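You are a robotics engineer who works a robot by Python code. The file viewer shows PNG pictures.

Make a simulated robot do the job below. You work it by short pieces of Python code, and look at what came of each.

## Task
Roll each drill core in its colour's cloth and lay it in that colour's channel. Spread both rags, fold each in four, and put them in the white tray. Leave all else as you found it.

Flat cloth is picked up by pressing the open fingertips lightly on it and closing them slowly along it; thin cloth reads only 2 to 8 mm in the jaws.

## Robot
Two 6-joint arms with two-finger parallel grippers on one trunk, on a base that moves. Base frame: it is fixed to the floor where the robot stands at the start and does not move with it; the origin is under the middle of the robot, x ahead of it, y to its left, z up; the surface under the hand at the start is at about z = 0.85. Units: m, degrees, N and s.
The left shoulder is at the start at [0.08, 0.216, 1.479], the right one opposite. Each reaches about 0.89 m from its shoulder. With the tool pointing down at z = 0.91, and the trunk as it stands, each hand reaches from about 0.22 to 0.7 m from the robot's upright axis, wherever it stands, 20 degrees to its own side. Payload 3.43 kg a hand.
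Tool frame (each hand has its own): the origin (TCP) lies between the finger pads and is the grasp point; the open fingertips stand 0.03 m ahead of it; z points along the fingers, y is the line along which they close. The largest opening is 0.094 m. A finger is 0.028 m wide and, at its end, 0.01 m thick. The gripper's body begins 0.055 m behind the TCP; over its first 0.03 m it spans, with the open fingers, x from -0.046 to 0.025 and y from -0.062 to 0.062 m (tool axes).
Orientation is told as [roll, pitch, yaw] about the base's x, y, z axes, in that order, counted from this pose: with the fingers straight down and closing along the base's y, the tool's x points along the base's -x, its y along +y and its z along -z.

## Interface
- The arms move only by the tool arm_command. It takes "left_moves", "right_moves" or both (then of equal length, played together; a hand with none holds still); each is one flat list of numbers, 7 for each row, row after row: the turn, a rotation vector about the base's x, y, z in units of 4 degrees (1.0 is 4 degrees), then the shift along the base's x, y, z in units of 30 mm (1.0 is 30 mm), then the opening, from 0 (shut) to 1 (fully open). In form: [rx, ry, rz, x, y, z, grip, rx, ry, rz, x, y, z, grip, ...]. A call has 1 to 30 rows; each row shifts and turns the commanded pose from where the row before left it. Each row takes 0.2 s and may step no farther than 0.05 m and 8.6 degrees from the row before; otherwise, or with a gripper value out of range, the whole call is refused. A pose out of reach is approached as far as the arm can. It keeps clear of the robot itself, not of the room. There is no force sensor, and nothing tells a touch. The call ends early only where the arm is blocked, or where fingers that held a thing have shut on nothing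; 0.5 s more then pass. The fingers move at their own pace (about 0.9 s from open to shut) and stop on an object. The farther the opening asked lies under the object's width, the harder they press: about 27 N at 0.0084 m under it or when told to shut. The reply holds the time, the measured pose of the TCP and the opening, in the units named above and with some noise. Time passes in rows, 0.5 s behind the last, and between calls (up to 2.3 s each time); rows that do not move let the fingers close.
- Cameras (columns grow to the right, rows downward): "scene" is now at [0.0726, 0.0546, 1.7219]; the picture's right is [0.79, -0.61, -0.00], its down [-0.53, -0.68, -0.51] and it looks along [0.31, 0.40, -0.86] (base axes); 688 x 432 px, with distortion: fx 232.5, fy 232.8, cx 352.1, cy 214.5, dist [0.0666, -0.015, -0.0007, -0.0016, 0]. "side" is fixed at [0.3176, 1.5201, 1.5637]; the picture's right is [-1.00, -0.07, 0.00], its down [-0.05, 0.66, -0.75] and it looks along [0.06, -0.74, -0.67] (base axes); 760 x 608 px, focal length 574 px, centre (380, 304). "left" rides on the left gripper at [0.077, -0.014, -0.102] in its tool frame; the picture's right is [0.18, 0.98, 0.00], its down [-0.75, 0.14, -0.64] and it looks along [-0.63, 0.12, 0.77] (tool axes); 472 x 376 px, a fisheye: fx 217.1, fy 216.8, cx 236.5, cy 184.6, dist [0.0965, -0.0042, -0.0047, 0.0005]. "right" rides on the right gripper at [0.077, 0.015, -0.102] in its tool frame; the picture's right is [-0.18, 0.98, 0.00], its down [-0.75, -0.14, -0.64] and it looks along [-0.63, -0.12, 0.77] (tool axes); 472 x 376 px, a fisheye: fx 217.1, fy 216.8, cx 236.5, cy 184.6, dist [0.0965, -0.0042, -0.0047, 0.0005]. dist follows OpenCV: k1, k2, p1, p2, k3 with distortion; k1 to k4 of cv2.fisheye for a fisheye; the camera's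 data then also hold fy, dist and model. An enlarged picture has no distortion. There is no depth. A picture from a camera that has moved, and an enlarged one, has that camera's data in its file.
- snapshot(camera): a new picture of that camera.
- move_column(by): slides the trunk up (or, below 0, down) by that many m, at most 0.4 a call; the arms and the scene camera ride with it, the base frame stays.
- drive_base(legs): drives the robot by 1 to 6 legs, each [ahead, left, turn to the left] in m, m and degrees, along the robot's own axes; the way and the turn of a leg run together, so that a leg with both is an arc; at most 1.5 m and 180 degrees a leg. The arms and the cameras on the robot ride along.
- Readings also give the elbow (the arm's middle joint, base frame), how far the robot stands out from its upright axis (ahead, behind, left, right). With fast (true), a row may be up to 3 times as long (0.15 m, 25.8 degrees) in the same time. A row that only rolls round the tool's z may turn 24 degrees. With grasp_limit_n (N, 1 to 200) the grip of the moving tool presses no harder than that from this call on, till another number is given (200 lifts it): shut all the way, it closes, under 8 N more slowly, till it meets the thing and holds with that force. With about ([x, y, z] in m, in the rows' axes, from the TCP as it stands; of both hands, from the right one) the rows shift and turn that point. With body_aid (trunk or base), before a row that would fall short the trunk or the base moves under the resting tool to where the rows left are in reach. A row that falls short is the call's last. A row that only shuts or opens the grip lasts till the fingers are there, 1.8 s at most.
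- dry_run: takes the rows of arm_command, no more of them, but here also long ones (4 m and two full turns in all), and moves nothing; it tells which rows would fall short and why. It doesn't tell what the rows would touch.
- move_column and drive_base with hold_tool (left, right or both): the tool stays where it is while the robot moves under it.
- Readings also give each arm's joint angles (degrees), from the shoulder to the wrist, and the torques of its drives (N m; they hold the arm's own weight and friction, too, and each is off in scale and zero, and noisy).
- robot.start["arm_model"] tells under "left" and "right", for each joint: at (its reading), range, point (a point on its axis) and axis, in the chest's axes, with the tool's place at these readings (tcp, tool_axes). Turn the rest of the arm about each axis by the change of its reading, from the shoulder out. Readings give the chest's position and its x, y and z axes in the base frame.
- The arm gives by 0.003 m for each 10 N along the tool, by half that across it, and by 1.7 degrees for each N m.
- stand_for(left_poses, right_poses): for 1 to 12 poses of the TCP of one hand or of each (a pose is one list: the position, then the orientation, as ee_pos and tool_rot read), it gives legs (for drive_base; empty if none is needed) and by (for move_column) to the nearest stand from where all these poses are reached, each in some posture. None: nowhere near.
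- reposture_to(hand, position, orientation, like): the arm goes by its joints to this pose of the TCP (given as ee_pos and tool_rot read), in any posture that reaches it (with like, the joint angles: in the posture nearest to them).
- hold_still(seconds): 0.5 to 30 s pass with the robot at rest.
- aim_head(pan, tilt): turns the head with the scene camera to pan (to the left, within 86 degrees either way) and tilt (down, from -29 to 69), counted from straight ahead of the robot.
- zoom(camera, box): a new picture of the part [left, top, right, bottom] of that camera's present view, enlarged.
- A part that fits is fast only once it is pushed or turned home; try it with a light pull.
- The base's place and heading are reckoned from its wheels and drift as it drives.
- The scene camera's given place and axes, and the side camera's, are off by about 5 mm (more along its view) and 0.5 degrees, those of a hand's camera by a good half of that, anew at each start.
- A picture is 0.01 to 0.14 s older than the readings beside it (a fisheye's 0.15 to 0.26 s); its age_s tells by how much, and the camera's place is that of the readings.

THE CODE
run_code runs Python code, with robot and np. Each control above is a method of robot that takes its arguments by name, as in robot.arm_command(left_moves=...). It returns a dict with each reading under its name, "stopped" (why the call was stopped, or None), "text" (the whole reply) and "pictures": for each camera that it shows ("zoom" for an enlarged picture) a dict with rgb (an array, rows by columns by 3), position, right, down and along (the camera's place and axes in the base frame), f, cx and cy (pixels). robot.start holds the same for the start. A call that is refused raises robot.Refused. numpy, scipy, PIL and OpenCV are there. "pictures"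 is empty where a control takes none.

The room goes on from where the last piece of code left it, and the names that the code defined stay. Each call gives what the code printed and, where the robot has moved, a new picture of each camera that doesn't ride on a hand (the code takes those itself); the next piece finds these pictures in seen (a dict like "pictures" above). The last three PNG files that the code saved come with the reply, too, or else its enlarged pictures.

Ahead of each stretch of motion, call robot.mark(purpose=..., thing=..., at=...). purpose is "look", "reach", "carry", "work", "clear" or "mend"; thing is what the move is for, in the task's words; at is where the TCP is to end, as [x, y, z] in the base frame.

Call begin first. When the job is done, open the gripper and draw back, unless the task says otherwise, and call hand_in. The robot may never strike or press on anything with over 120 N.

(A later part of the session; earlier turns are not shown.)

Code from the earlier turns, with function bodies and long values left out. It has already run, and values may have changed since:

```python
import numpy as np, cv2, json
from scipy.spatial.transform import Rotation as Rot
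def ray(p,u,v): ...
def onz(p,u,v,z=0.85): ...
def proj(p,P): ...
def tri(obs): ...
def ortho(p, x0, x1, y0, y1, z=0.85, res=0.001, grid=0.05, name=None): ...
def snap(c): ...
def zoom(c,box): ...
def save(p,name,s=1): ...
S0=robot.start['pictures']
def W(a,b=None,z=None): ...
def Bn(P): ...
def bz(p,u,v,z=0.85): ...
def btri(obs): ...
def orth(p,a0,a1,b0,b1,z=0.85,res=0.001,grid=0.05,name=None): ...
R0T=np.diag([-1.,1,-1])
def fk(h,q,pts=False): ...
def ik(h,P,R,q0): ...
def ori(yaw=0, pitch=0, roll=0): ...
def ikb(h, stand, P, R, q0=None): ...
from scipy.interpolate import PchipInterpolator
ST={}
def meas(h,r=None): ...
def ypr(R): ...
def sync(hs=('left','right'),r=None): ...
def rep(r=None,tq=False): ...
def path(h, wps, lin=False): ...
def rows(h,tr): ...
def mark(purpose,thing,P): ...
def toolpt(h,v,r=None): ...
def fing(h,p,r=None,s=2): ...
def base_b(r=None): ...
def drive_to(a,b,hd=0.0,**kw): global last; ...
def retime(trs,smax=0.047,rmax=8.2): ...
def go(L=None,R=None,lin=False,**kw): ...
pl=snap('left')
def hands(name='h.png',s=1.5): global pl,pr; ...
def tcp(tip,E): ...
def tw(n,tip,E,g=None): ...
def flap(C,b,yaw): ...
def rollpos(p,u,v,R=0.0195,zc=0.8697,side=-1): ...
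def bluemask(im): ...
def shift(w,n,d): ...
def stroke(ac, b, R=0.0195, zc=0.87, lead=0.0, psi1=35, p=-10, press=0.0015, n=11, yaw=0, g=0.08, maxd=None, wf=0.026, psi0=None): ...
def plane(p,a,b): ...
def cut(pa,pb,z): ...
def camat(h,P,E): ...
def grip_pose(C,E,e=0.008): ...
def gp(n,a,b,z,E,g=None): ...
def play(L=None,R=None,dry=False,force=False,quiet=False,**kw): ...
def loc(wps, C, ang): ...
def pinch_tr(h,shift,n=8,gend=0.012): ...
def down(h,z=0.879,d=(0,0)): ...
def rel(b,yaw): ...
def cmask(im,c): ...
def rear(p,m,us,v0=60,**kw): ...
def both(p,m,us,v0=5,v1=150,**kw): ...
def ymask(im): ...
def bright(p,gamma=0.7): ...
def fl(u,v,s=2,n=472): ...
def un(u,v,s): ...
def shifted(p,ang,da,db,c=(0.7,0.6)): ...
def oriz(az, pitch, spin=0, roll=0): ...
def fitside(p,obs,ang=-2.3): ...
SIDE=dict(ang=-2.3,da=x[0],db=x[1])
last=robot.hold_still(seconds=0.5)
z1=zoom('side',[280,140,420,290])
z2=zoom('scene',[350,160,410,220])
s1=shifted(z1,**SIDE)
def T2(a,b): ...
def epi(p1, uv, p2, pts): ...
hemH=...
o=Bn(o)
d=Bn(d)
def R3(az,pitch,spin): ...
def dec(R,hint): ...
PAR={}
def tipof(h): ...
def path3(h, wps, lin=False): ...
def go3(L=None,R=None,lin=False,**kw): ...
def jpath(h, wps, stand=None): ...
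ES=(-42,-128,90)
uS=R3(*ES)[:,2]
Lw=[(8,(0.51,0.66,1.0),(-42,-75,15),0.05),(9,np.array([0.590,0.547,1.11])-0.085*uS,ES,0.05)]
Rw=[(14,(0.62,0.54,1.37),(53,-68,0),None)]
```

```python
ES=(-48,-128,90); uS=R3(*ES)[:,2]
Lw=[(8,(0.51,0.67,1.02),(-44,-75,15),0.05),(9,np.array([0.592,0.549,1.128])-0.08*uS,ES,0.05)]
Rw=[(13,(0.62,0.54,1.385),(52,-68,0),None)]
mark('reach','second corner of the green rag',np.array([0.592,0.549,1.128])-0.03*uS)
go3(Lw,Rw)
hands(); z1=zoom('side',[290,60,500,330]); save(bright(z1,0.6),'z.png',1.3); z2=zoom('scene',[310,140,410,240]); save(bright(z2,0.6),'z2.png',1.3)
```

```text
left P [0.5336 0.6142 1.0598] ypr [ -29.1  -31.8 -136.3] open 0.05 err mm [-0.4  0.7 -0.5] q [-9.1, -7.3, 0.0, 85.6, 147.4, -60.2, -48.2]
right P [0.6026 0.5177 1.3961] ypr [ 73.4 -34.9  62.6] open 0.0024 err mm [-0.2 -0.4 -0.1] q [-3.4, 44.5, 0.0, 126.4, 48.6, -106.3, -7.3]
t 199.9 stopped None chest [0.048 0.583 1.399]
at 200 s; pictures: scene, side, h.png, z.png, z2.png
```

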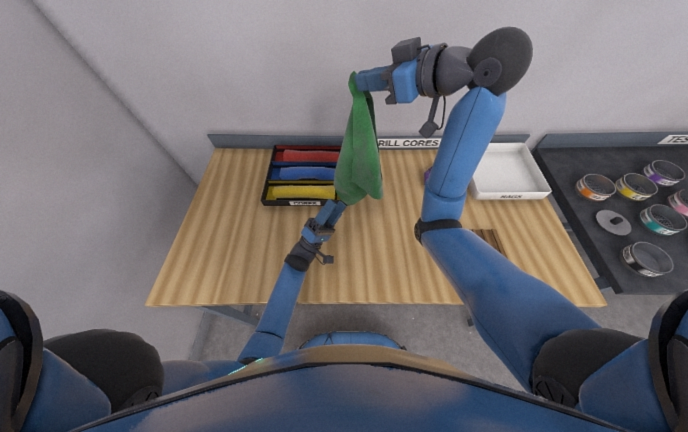

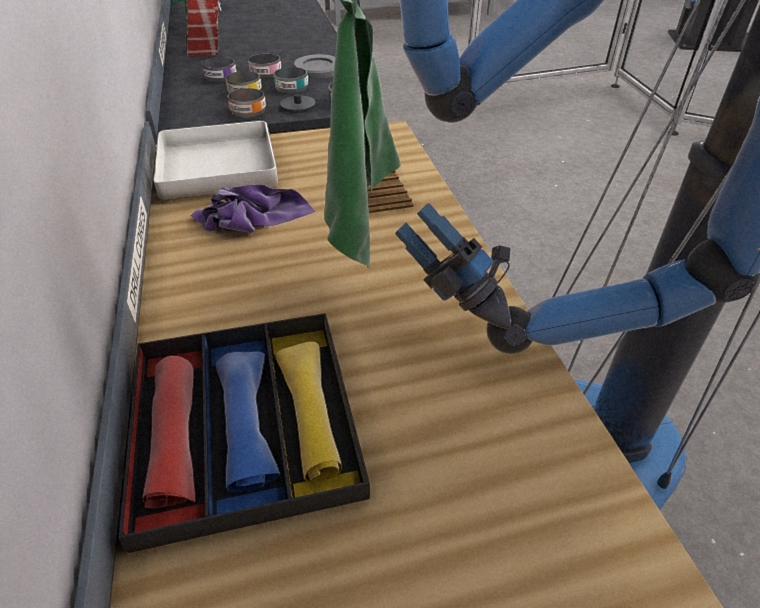

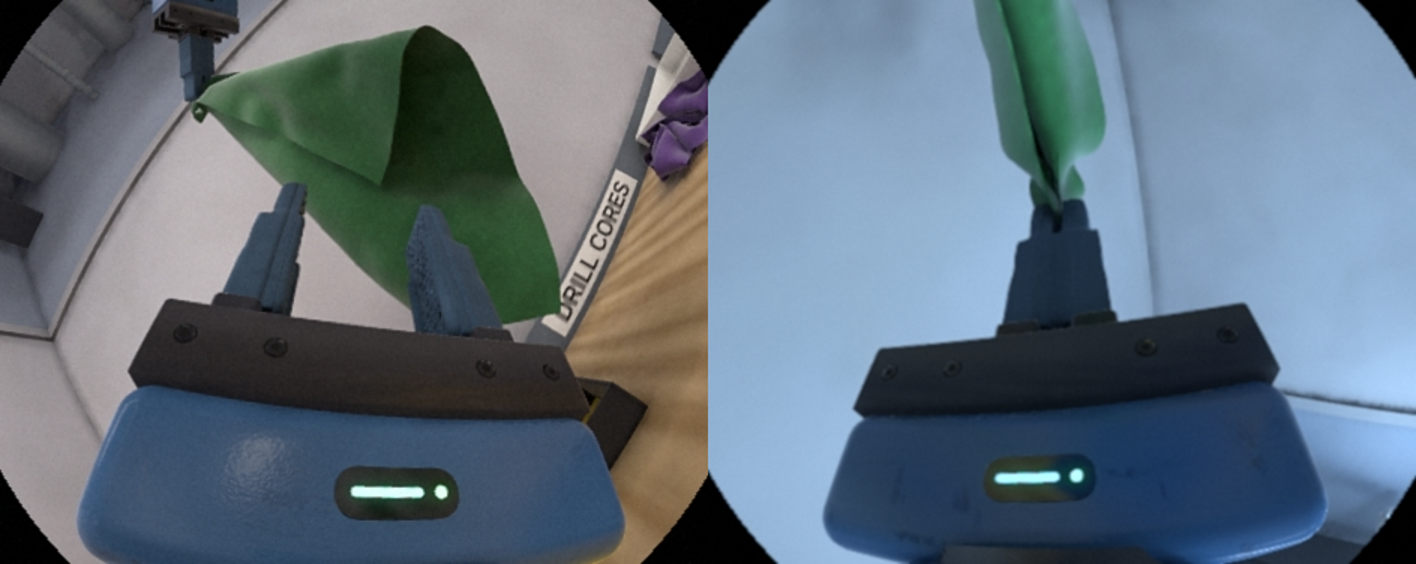

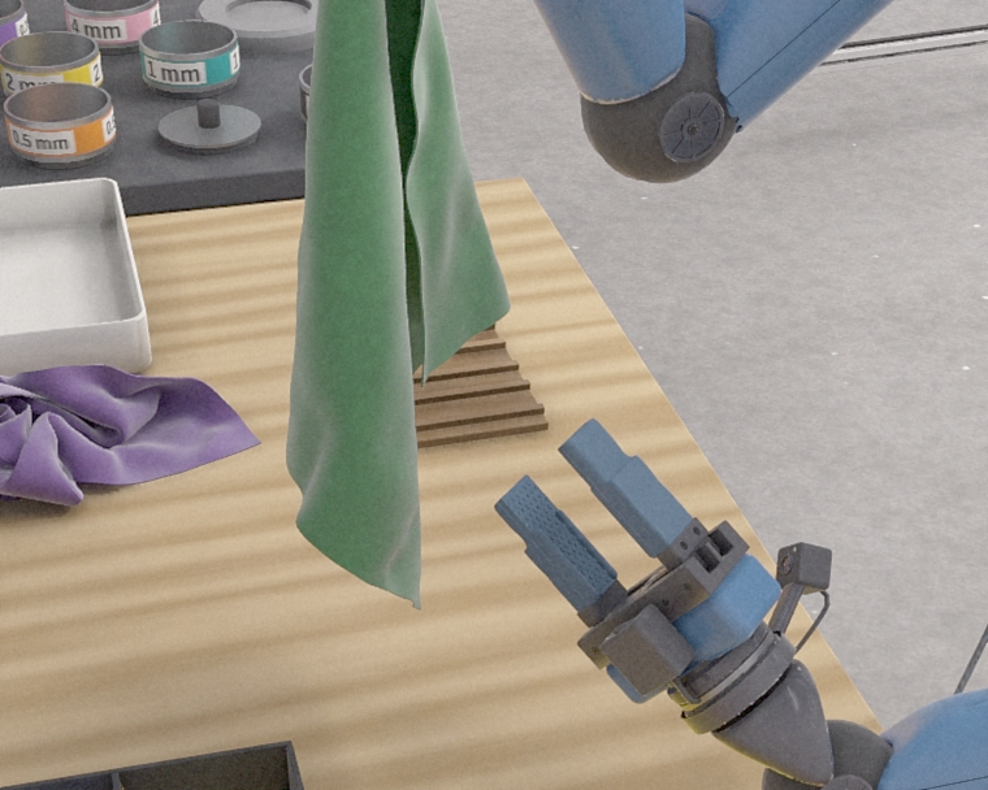

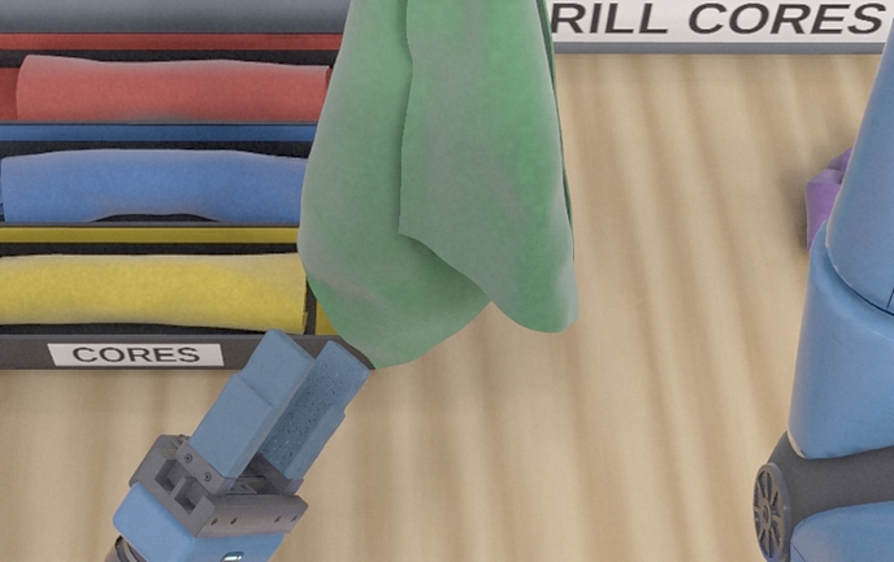

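```python
zl=zoom('left',[170,0,380,200]); save(bright(zl,0.6),'z3.png',2)
z1b=zoom('side',[290,60,500,330]); z2b=zoom('scene',[310,140,410,240])
print('change',np.abs(z1b['rgb'].astype(int)-z1['rgb']).mean())
s1=shifted(z1,**SIDE)
oA=[(s1,*un(424,386,1.3)),(z2,*un(399,232,1.3)),(pl,*un(381,185,1.5))]
print(btri(oA),btri(oA[:2]),btri(oA[1:]),btri([oA[0],oA[2]]))
Pl,Rl=meas('left'); A3=btri(oA)[0]; print('A in tool',Rl.T@(A3-Pl))
hemL=[un(*q,1.5) for q in [(381,185),(389,160),(397,110),(402,65),(412,35),(427,26)]]
for q in [(420,240),(450,265),(490,298),(520,325)]:
    r=epi(z2,un(*q,1.3),pl,hemL); print(q,r,(Rl.T@(r[0]-Pl)).round(3))
print('D',btri([(s1,*un(420,610,1.3)),(z2,*un(372,368,1.3))]))
save(np.hstack([bright(z1['rgb'])[:,150:450],bright(z1b['rgb'])[:,150:450]]),'z.png')
```

```text
change 2.795119171283472
(array([0.5986, 0.5555, 1.1064]), array([0.0008, 0.0039, 0.0038])) (array([0.5988, 0.559 , 1.1089]), array([0.0002, 0.0002])) (array([0.5993, 0.5555, 1.106 ]), array([0.0038, 0.0038])) (array([0.5972, 0.5523, 1.1048]), array([0.0002, 0.0002]))
A in tool [-0.00920379  0.01674079  0.09731318]
(420, 240) (array([0.5956, 0.5482, 1.1054]), np.float64(0.0), array([255.23684211, 118.78070175])) [-0.002  0.02   0.099]
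(450, 265) (array([0.5787, 0.5337, 1.1049]), np.float64(0.0003), array([260.57017544,  97.72807018])) [0.02  0.02  0.099]
(490, 298) (array([0.5542, 0.5146, 1.1073]), np.float64(0.0002), array([265.55263158,  63.69298246])) [0.051 0.016 0.099]
(520, 325) (array([0.5362, 0.5012, 1.108 ]), np.float64(0.0), array([269.5877193 ,  37.90350877])) [0.073 0.014 0.097]
D (array([0.6062, 0.5751, 0.9739]), array([0.0012, 0.0012]))
at 200 s; pictures: z3.png, z.png
```

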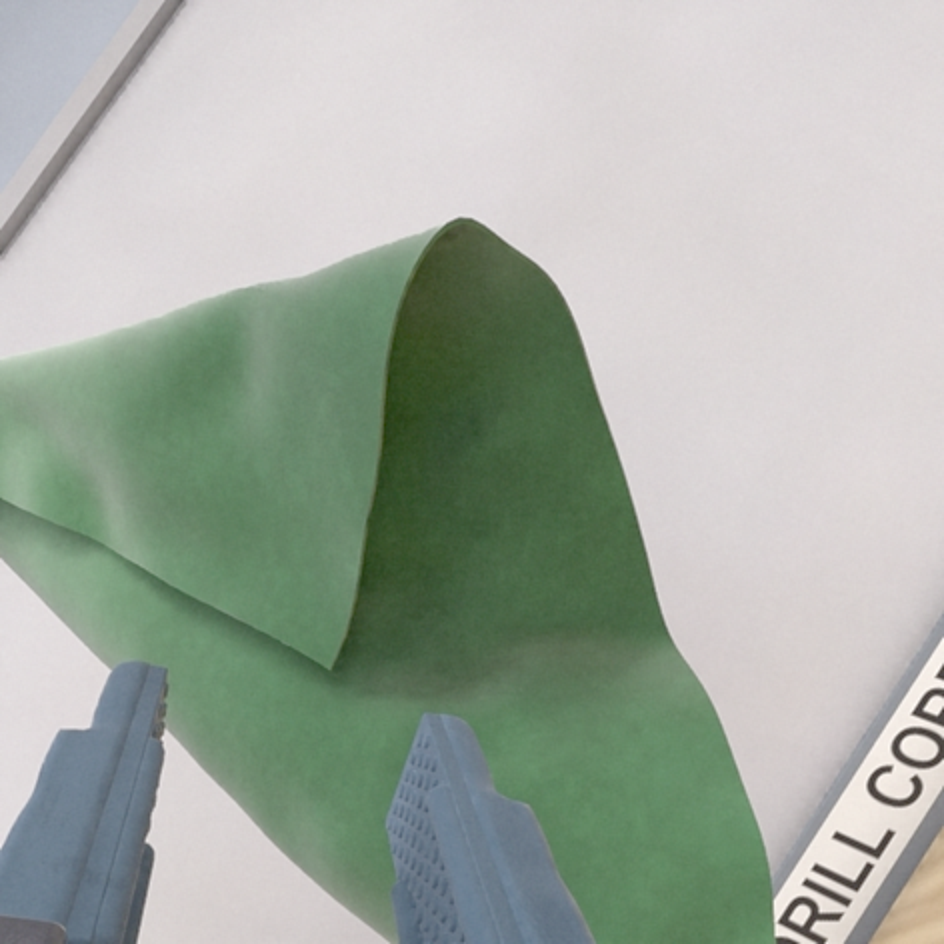

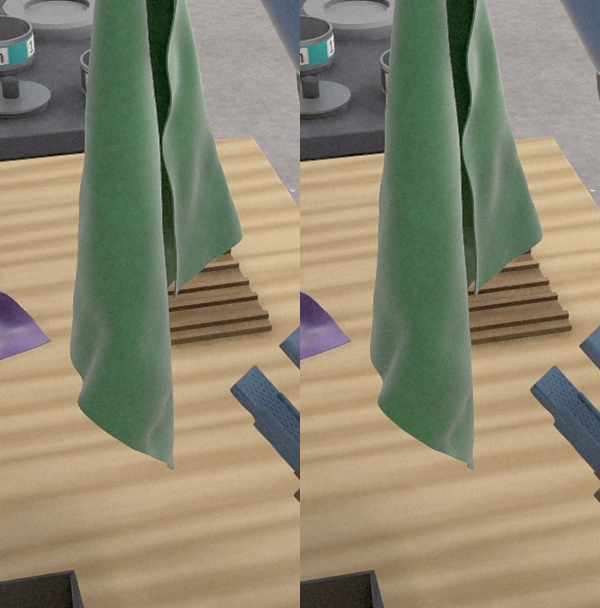

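```python
Rl=ST['left']['R']; T0=tipof('left')
def tl(x,y,z): return T0+Rl@np.array([x,y,z])
mark('reach','second corner of the green rag',tl(0.011,0.012,0.09)-0.03*Rl[:,2])
go3(L=[(3,tl(0.011,0.001,0.058),ES,None),(3,tl(0.011,-0.006,0.090),ES,None)],quiet=True)
zl=zoom('left',[150,40,360,240]); save(bright(zl,0.6),'z3.png',2)
z1=zoom('side',[320,120,450,250]); save(bright(z1,0.6),'z.png')
```

```text
at 202 s; pictures: scene, side, z3.png, z.png
```

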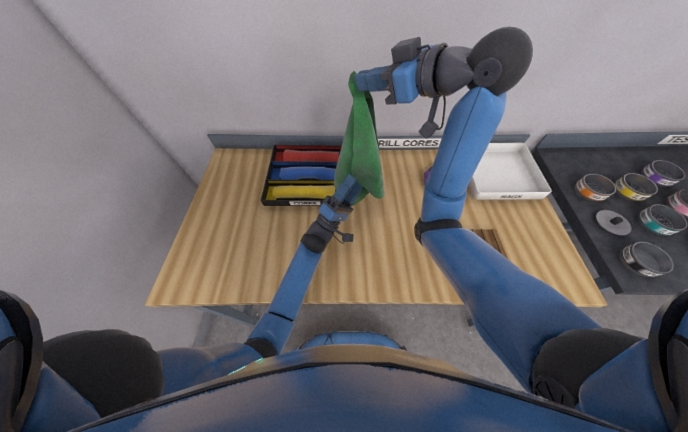

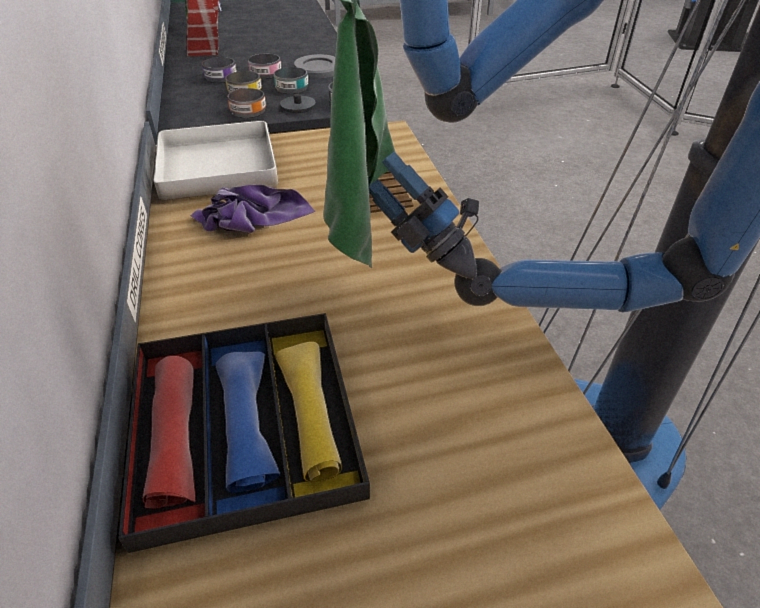

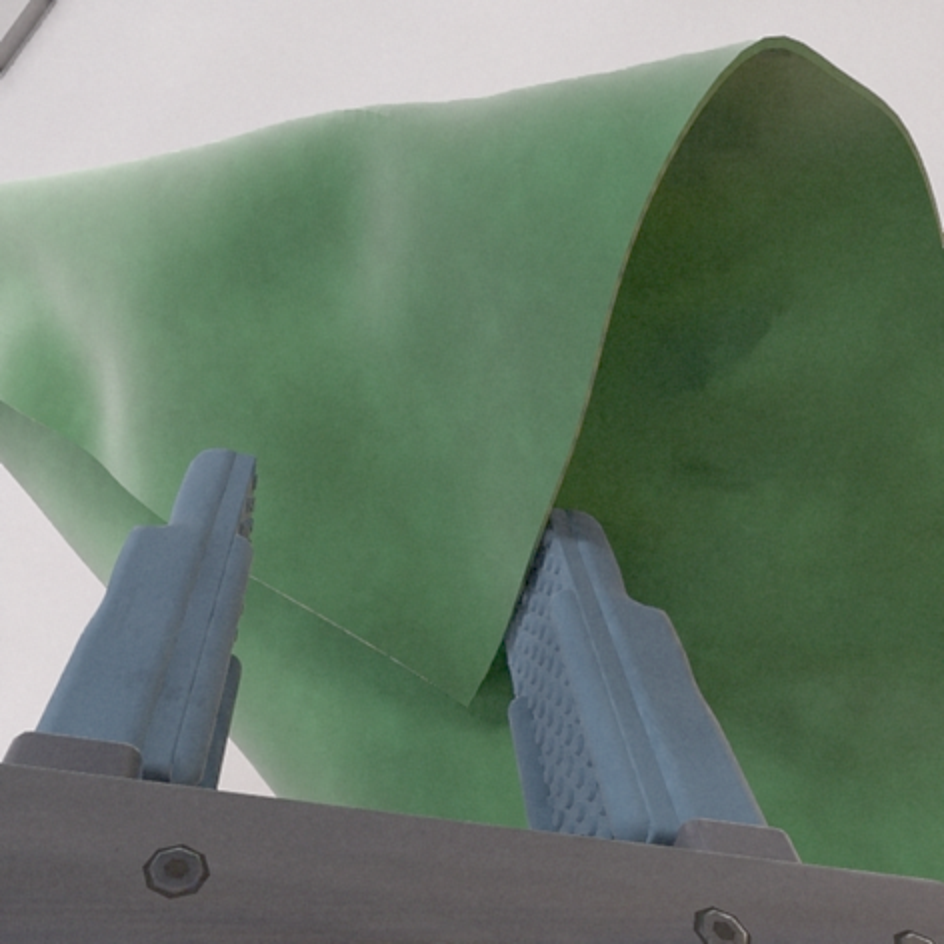

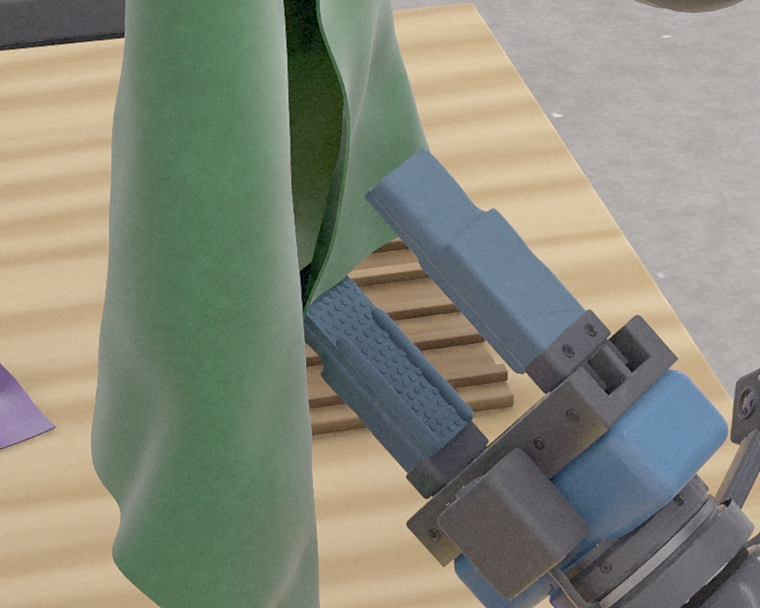

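```python
mark('mend','second corner of the green rag',tl(0.010,0.006,0.09)-0.03*Rl[:,2])
go3(L=[(3,tl(0.010,0.006,0.090),ES,None),(1,None,None,None)],quiet=True)
zl=zoom('left',[150,40,360,240]); save(bright(zl,0.6),'z3.png',2)
z1=zoom('side',[320,120,450,250]); save(bright(z1,0.6),'z.png')
```

```text
at 203 s; pictures: scene, side, z3.png, z.png
```

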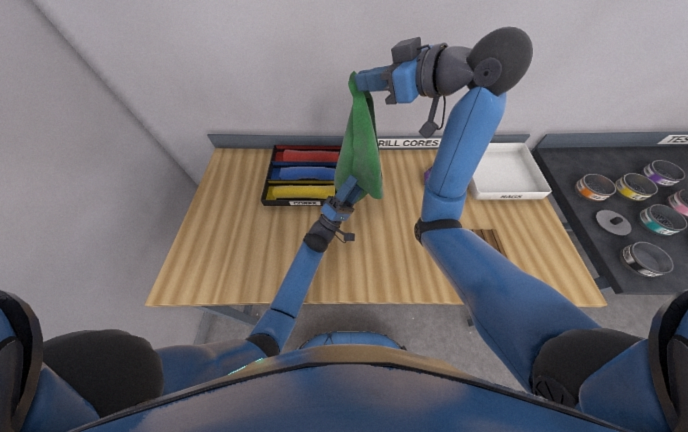

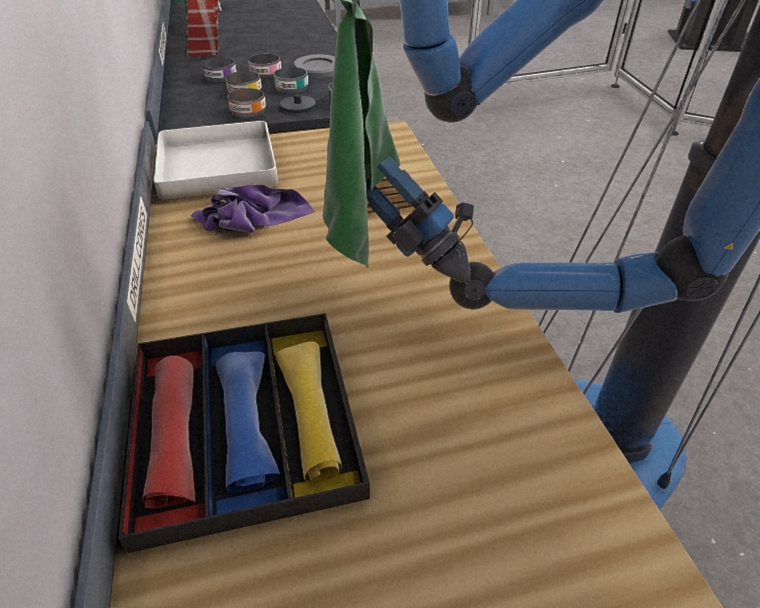

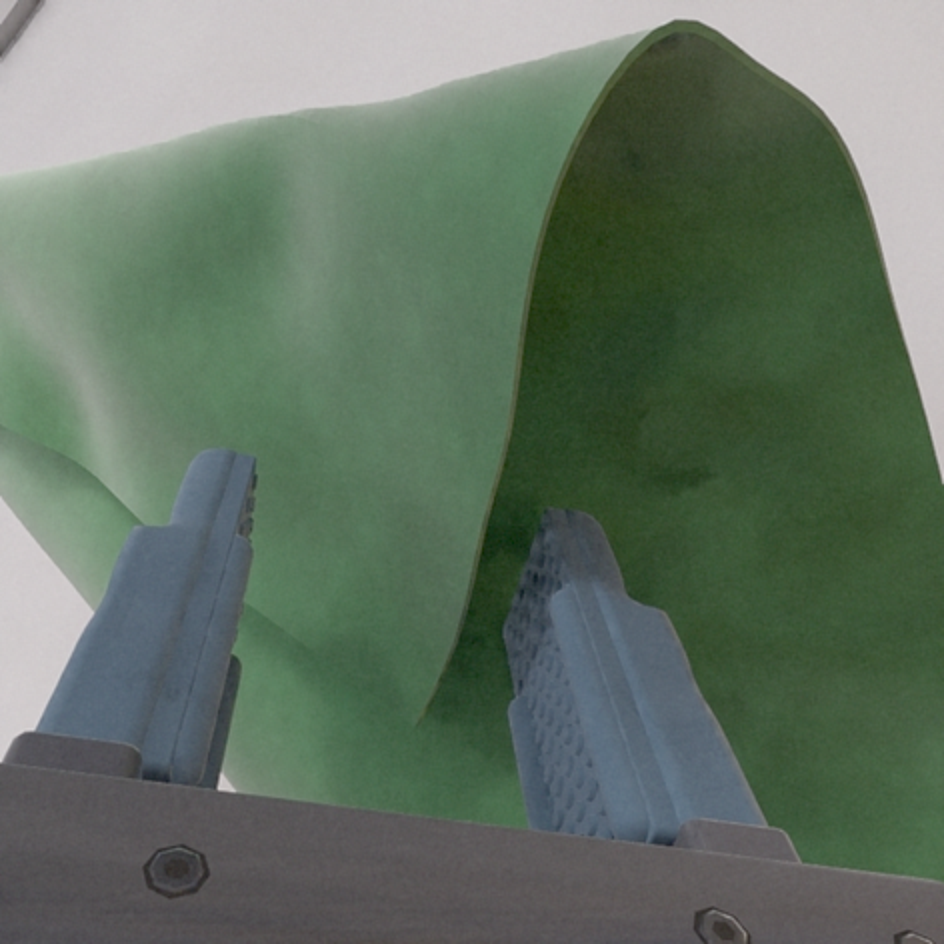

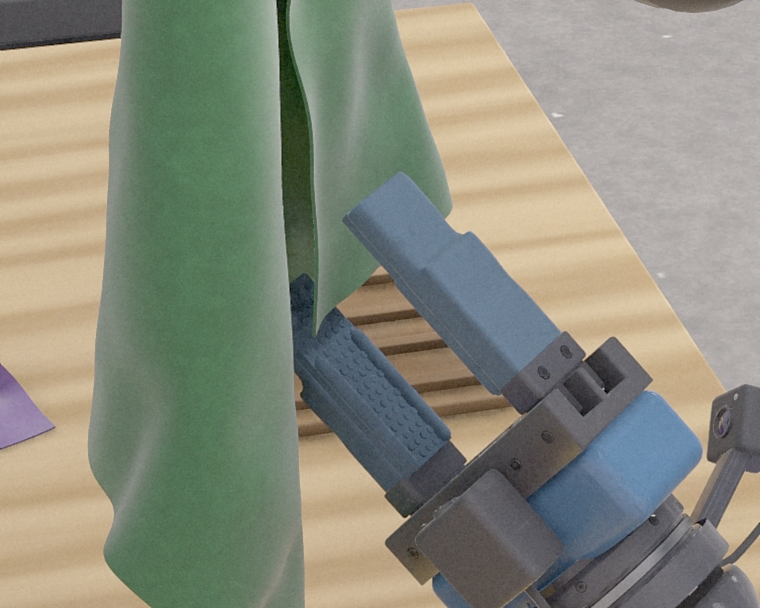

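```python
mark('reach','second corner of the green rag',tl(0.010,0.011,0.092)-0.03*Rl[:,2])
go3(L=[(2,tl(0.010,0.006,0.091),ES,0.03),(3,tl(0.010,0.011,0.092),ES,0.012),(1,None,None,0.0),(2,None,None,0.0)])
zl=zoom('left',[150,40,360,240]); save(bright(zl,0.6),'z3.png',2)
z1=zoom('side',[320,120,450,250]); save(bright(z1,0.6),'z.png')
```

```text
left P [0.5791 0.5483 1.1073] ypr [ -29.   -31.8 -136.3] open 0.0018 err mm [-0.5  0.4 -0.9] q [-18.1, 0.7, 0.0, 86.0, 151.0, -48.4, -52.3]
right P [0.6028 0.5176 1.396 ] ypr [ 73.4 -34.9  62.6] open 0.0024 err mm [-0.  -0.5 -0.2] q [-3.4, 44.5, 0.0, 126.4, 48.6, -106.3, -7.4]
t 206.0 stopped None chest [0.048 0.583 1.399]
at 207 s; pictures: scene, side, z3.png, z.png
```

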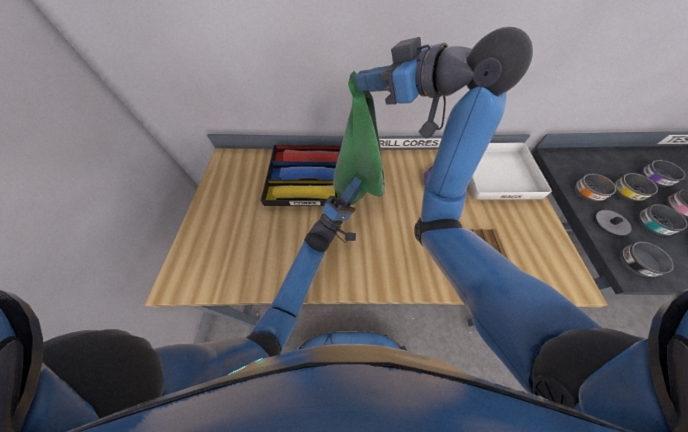

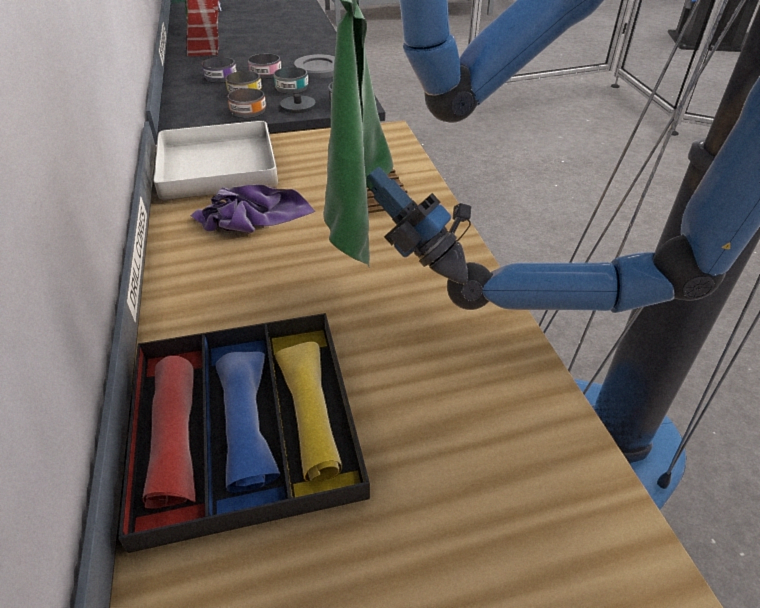

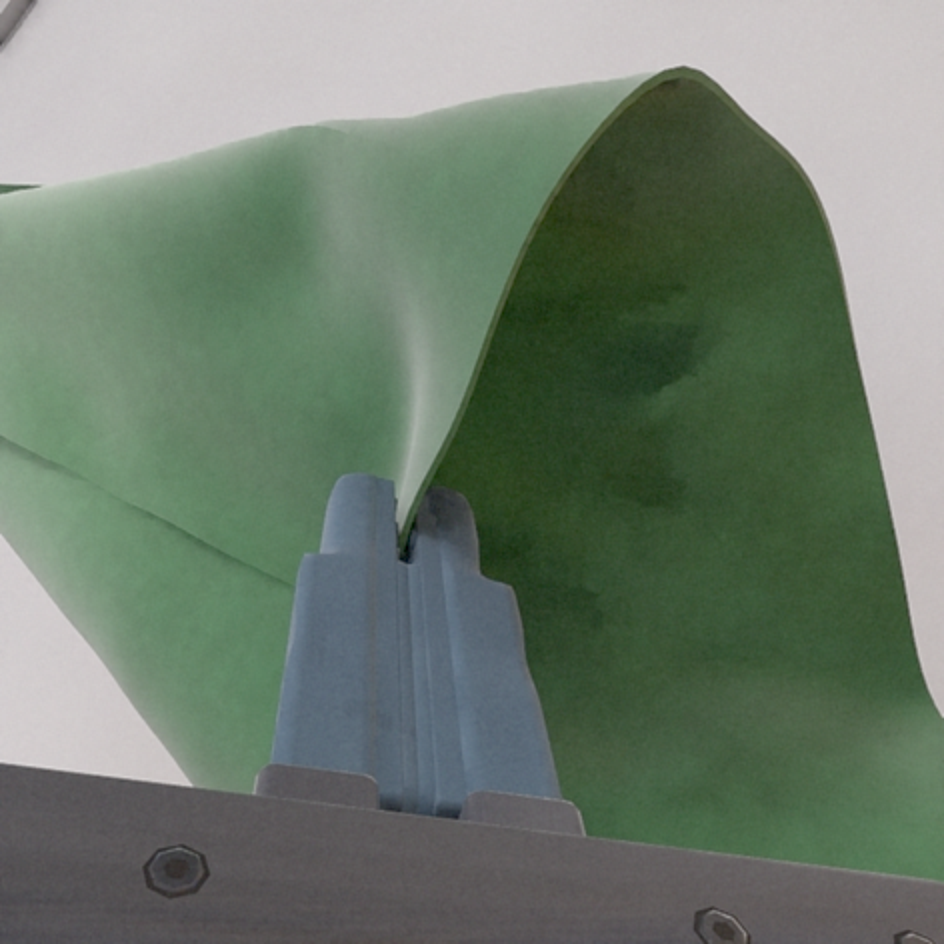

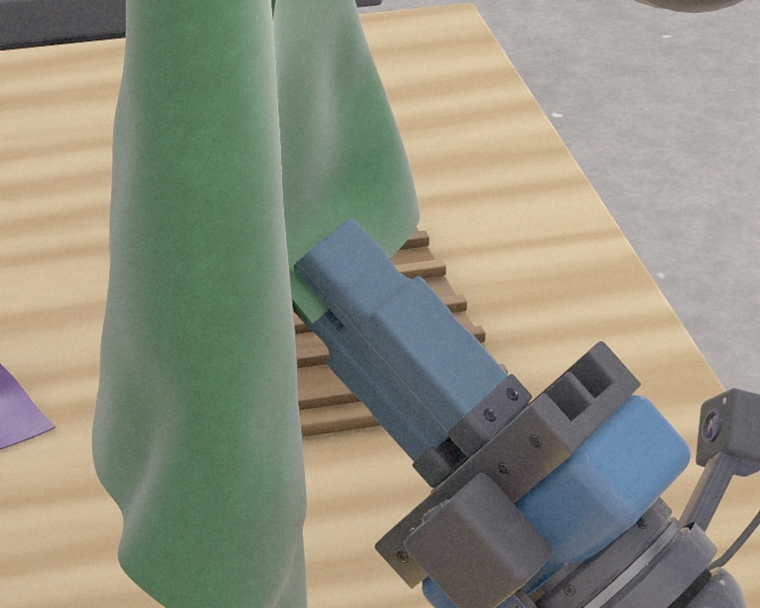

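```python
tL,tR=tipof('left'),tipof('right'); print(tL,tR,np.linalg.norm(tL-tR))
def pairpath(tL,tR,M1,len1,EL0,EL1,ER0,ER1,n=5,rows=3,bulge=-0.25):
    M0=(tL+tR)/2; d0=(tL-tR); l0=np.linalg.norm(d0); d0/=l0; d1=np.array([0.04,1,0]); d1/=np.linalg.norm(d1); Lw=[];Rw=[]
    for i in range(1,n+1):
        f=i/n; d=d0*(1-f)+d1*f; d/=np.linalg.norm(d); d=d+np.array([bulge*np.sin(np.pi*f),0,0]); d/=np.linalg.norm(d)
        l=l0*(1-f)+len1*f-0.008*np.sin(np.pi*f); M=M0*(1-f)+np.array(M1)*f
        Lw.append((rows,M+d*l/2,np.array(EL0)*(1-f)+np.array(EL1)*f,None)); Rw.append((rows,M-d*l/2,np.array(ER0)*(1-f)+np.array(ER1)*f,None))
    return Lw,Rw
Lw,Rw=pairpath(tL,tR,(0.61,0.60,1.18),0.25,PAR['left'],(-45,-62,55),PAR['right'],(10,-50,-15))
jpath('left',Lw); jpath('right',Rw); go3(Lw,Rw,dry=True)
```

```text
[0.59542747 0.53024864 1.12671982] [0.62  0.54  1.385] 0.2596296395791401
left 2 [ -9.  -8.   0. 102. 125. -40. -32.] 0.0
left 5 [  2. -12.   0. 116.  93. -45.  -6.] 0.0
left 8 [ 12.  -8.   0. 126.  71. -61.  12.] 0.0
left 11 [ 17.   2.   0. 131.  58. -79.  22.] 0.0
left 14 [ 16.  14.   0. 130.  49. -96.  25.] 0.0
right 2 [  -5.   43.    0.  127.   39. -108.   -4.] 0.0
right 5 [  -5.   39.    0.  129.   30. -109.   -1.] 0.0
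right 8 [  -6.   32.    0.  132.   20. -108.    2.] 0.0
right 11 [ -10.   24.    0.  135.    9. -105.    8.] 0.0
right 14 [ -17.   17.    0.  136.   -4. -103.   17.] 0.0
left rows 15 max step 0.0202 max turn 6.2
right rows 15 max step 0.0201 max turn 4.5
every row is in reach
at 207 s; pictures: scene, side
```

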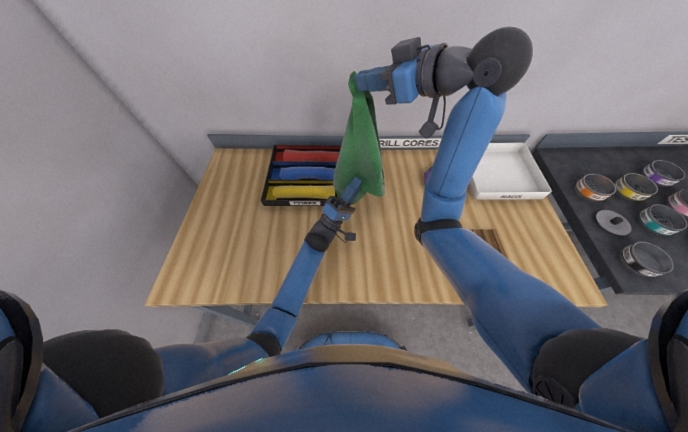

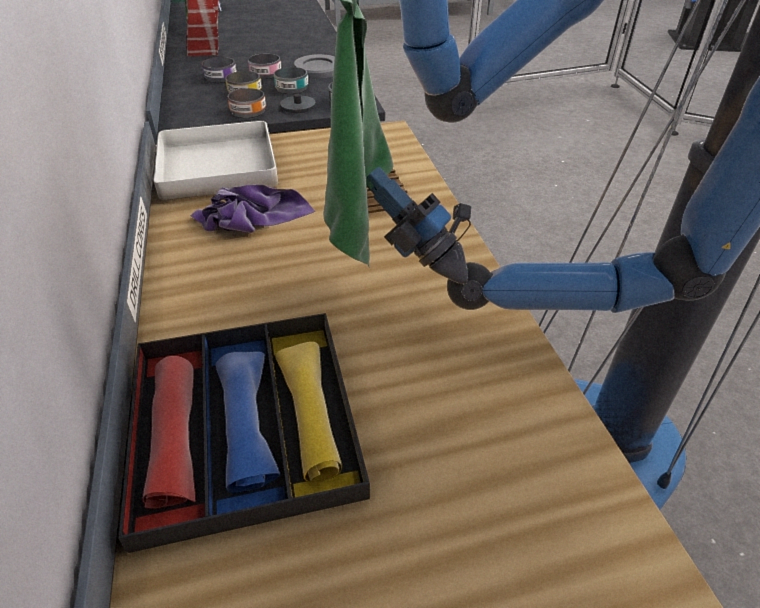

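```python
Lw,Rw=pairpath(tL,tR,(0.61,0.60,1.19),0.252,PAR['left'],(-45,-62,55),PAR['right'],(10,-52,-15))
mark('work','spread the green rag',(0.6,0.72,1.2))
go3(Lw,Rw)
hands(); z1=zoom('side',[270,60,540,400]); save(bright(z1,0.7),'z.png'); z2=zoom('scene',[260,100,440,240]); save(bright(z2,0.7),'z2.png',1.3)
```

```text
left P [0.5959 0.7448 1.203 ] ypr [ -9.9 -38.3 -53.4] open 0.0021 err mm [-0.4  0.2 -1.1] q [16.1, 15.0, 0.0, 130.4, 49.8, -97.2, 26.2]
right P [0.5816 0.4697 1.2086] ypr [  0.8 -50.8  12.4] open 0.0024 err mm [-0.1 -0.3  0.1] q [-17.0, 17.6, 0.0, 137.0, -3.6, -102.7, 17.0]
t 210.1 stopped None chest [0.048 0.583 1.399]
at 211 s; pictures: scene, side, h.png, z.png, z2.png
```

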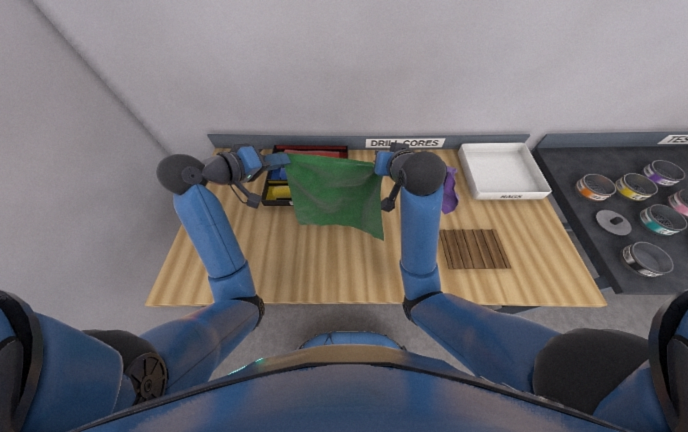

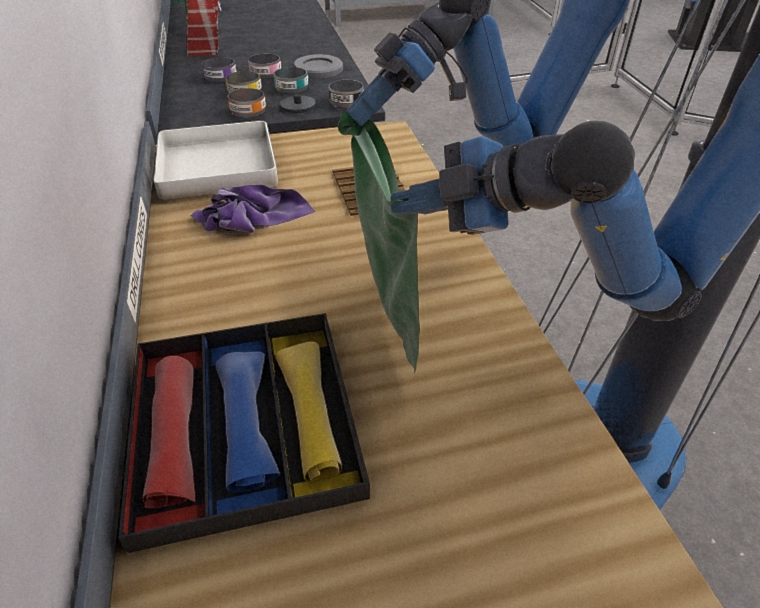

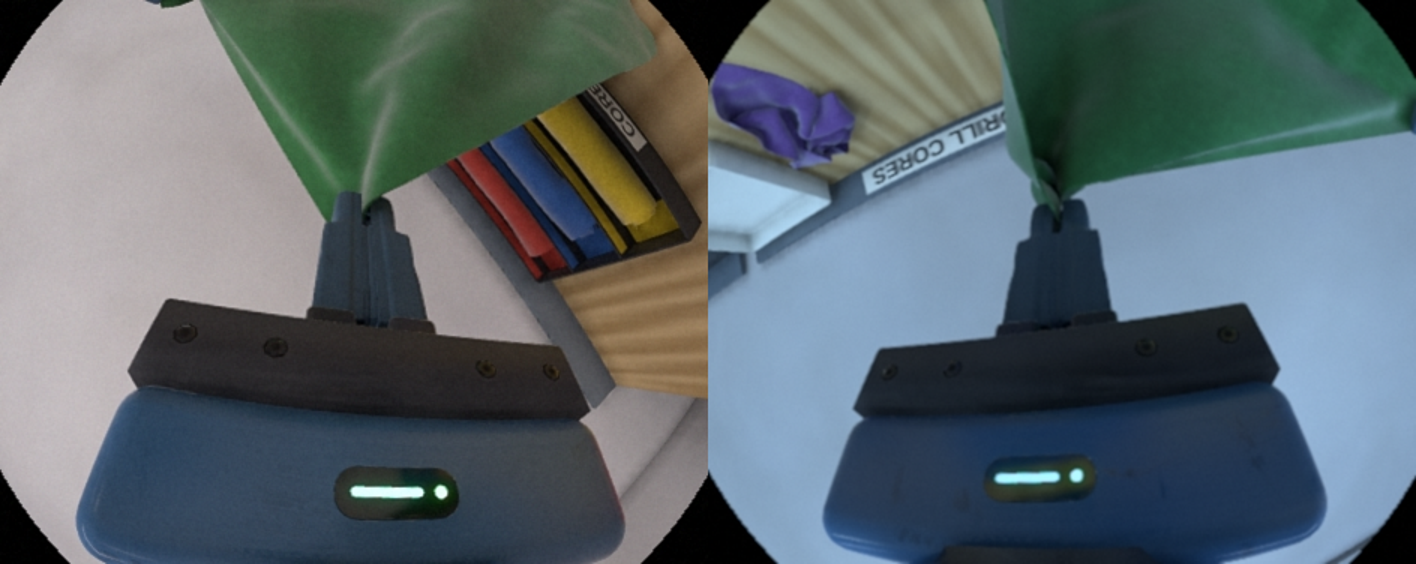

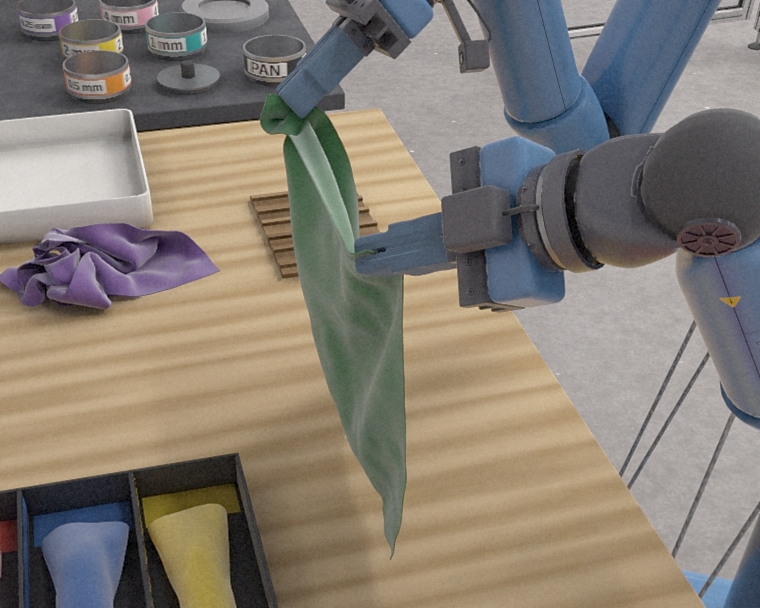

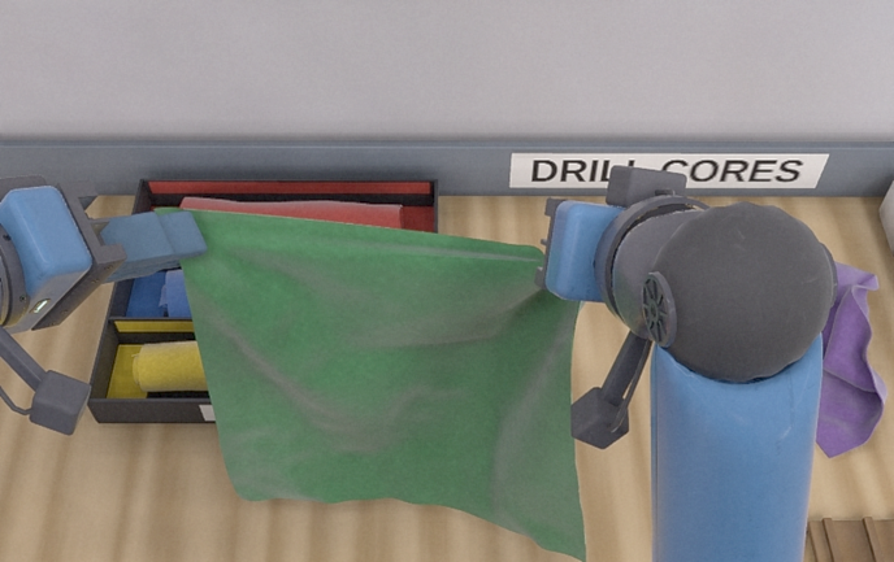

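```python
sd2=snap('side')
for uv in [(759,150),(759,300),(759,450),(759,600),(673,133)]: print(uv,bz(sd2,*uv,0.0))
a=orth(sd2,-1.2,0.4,-0.6,1.5,z=0.0,res=0.003,grid=0.2); b=orth(S0['right'],-1.2,0.4,-0.6,1.5,z=0.0,res=0.003,grid=0.2)
save(np.hstack([a,b]),'o.png'); save(zl0:=bright(zoom('left',[0,0,472,376])),'z.png')
```

```text
(759, 150) [-2.1221 -1.138  -0.    ]
(759, 300) [-1.1676 -0.0056  0.    ]
(759, 450) [-0.6482  0.6107  0.    ]
(759, 600) [-0.3215  0.9982  0.    ]
(673, 133) [-1.7706 -1.456   0.    ]
at 213 s; pictures: o.png, z.png
```

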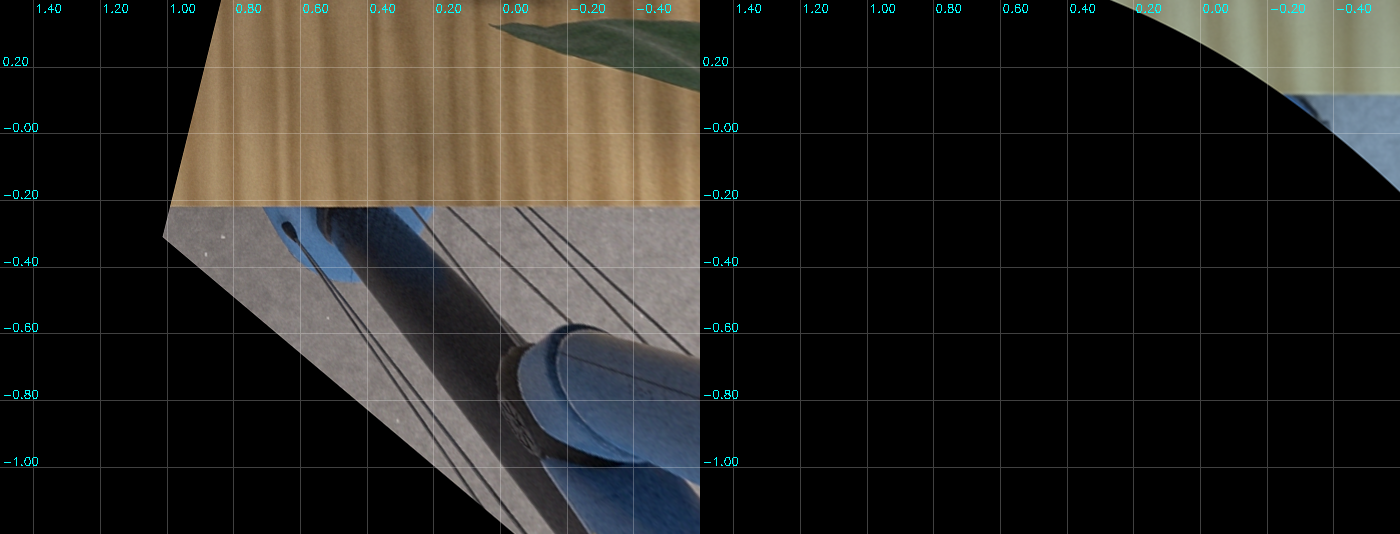

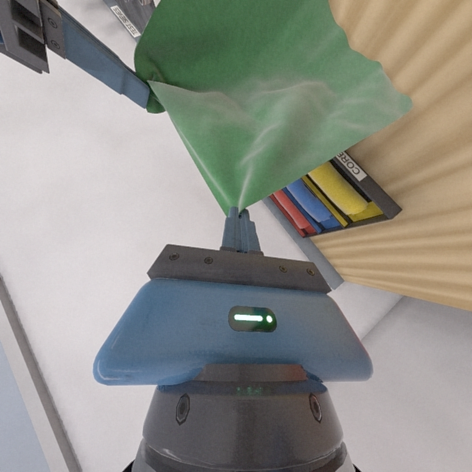

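```python
mark('work','spread the green rag',(0.64,0.80,0.875))
drive_to(-0.275,0.765,-2.5)
tL,tR=tipof('left'),tipof('right'); print(tL,tR)
Lw=[(9,(0.29,0.925,0.92),(-70,-45,78),None)]; Rw=[(9,(0.279,0.674,0.92),(-15,-32,-15),None)]
jpath('left',Lw); jpath('right',Rw)
go3(Lw,Rw)
hands(); z2=zoom('scene',[230,130,450,310]); save(bright(z2,0.7),'z2.png',1.3)
```

```text
left P [0.2802 0.9196 1.2039] ypr [-10.2 -38.1 -53.4] open 0.0021 err mm [0. 0. 0.] q [16.0, 15.1, 0.0, 130.7, 49.3, -97.4, 26.2]
right P [0.2641 0.6447 1.2091] ypr [  0.2 -51.2  12. ] open 0.0024 err mm [0. 0. 0.] q [-16.9, 17.4, 0.0, 137.0, -3.3, -102.4, 17.0]
t 215.7 stopped None chest [-0.269  0.763  1.399]
base [-0.269  0.763 -3.1  ]
[0.29876639 0.9006386  1.18983077] [0.28743499 0.64858068 1.19069902]
left 2 [ 17.  11.   0. 123.  51. -97.  20.] 0.0
left 5 [ 18.  10.   0. 104.  49. -97.   7.] 0.0
left 8 [ 18.  11.   0.  92.  45. -95.   1.] 0.0
right 2 [-21.  12.   0. 131. -10. -97.  24.] 0.0
right 5 [-26.   7.   0. 114. -18. -89.  42.] 0.0
right 8 [-27.   8.   0. 103. -20. -85.  52.] 0.0
left P [0.284  0.9435 0.9404] ypr [  2.3 -13.6 -43.1] open 0.0018 err mm [ 1.3 -1.4 -0.8] q [17.7, 11.3, 0.0, 91.7, 44.9, -95.7, 0.9]
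right P [0.2647 0.6769 0.9447] ypr [-32.4 -30.9  -9.3] open 0.0024 err mm [ 1.  -1.2 -0.7] q [-27.6, 7.4, 0.0, 102.7, -19.8, -84.6, 51.7]
t 218.2 stopped None chest [-0.268  0.762  1.399]
at 219 s; pictures: scene, side, h.png, z2.png
```

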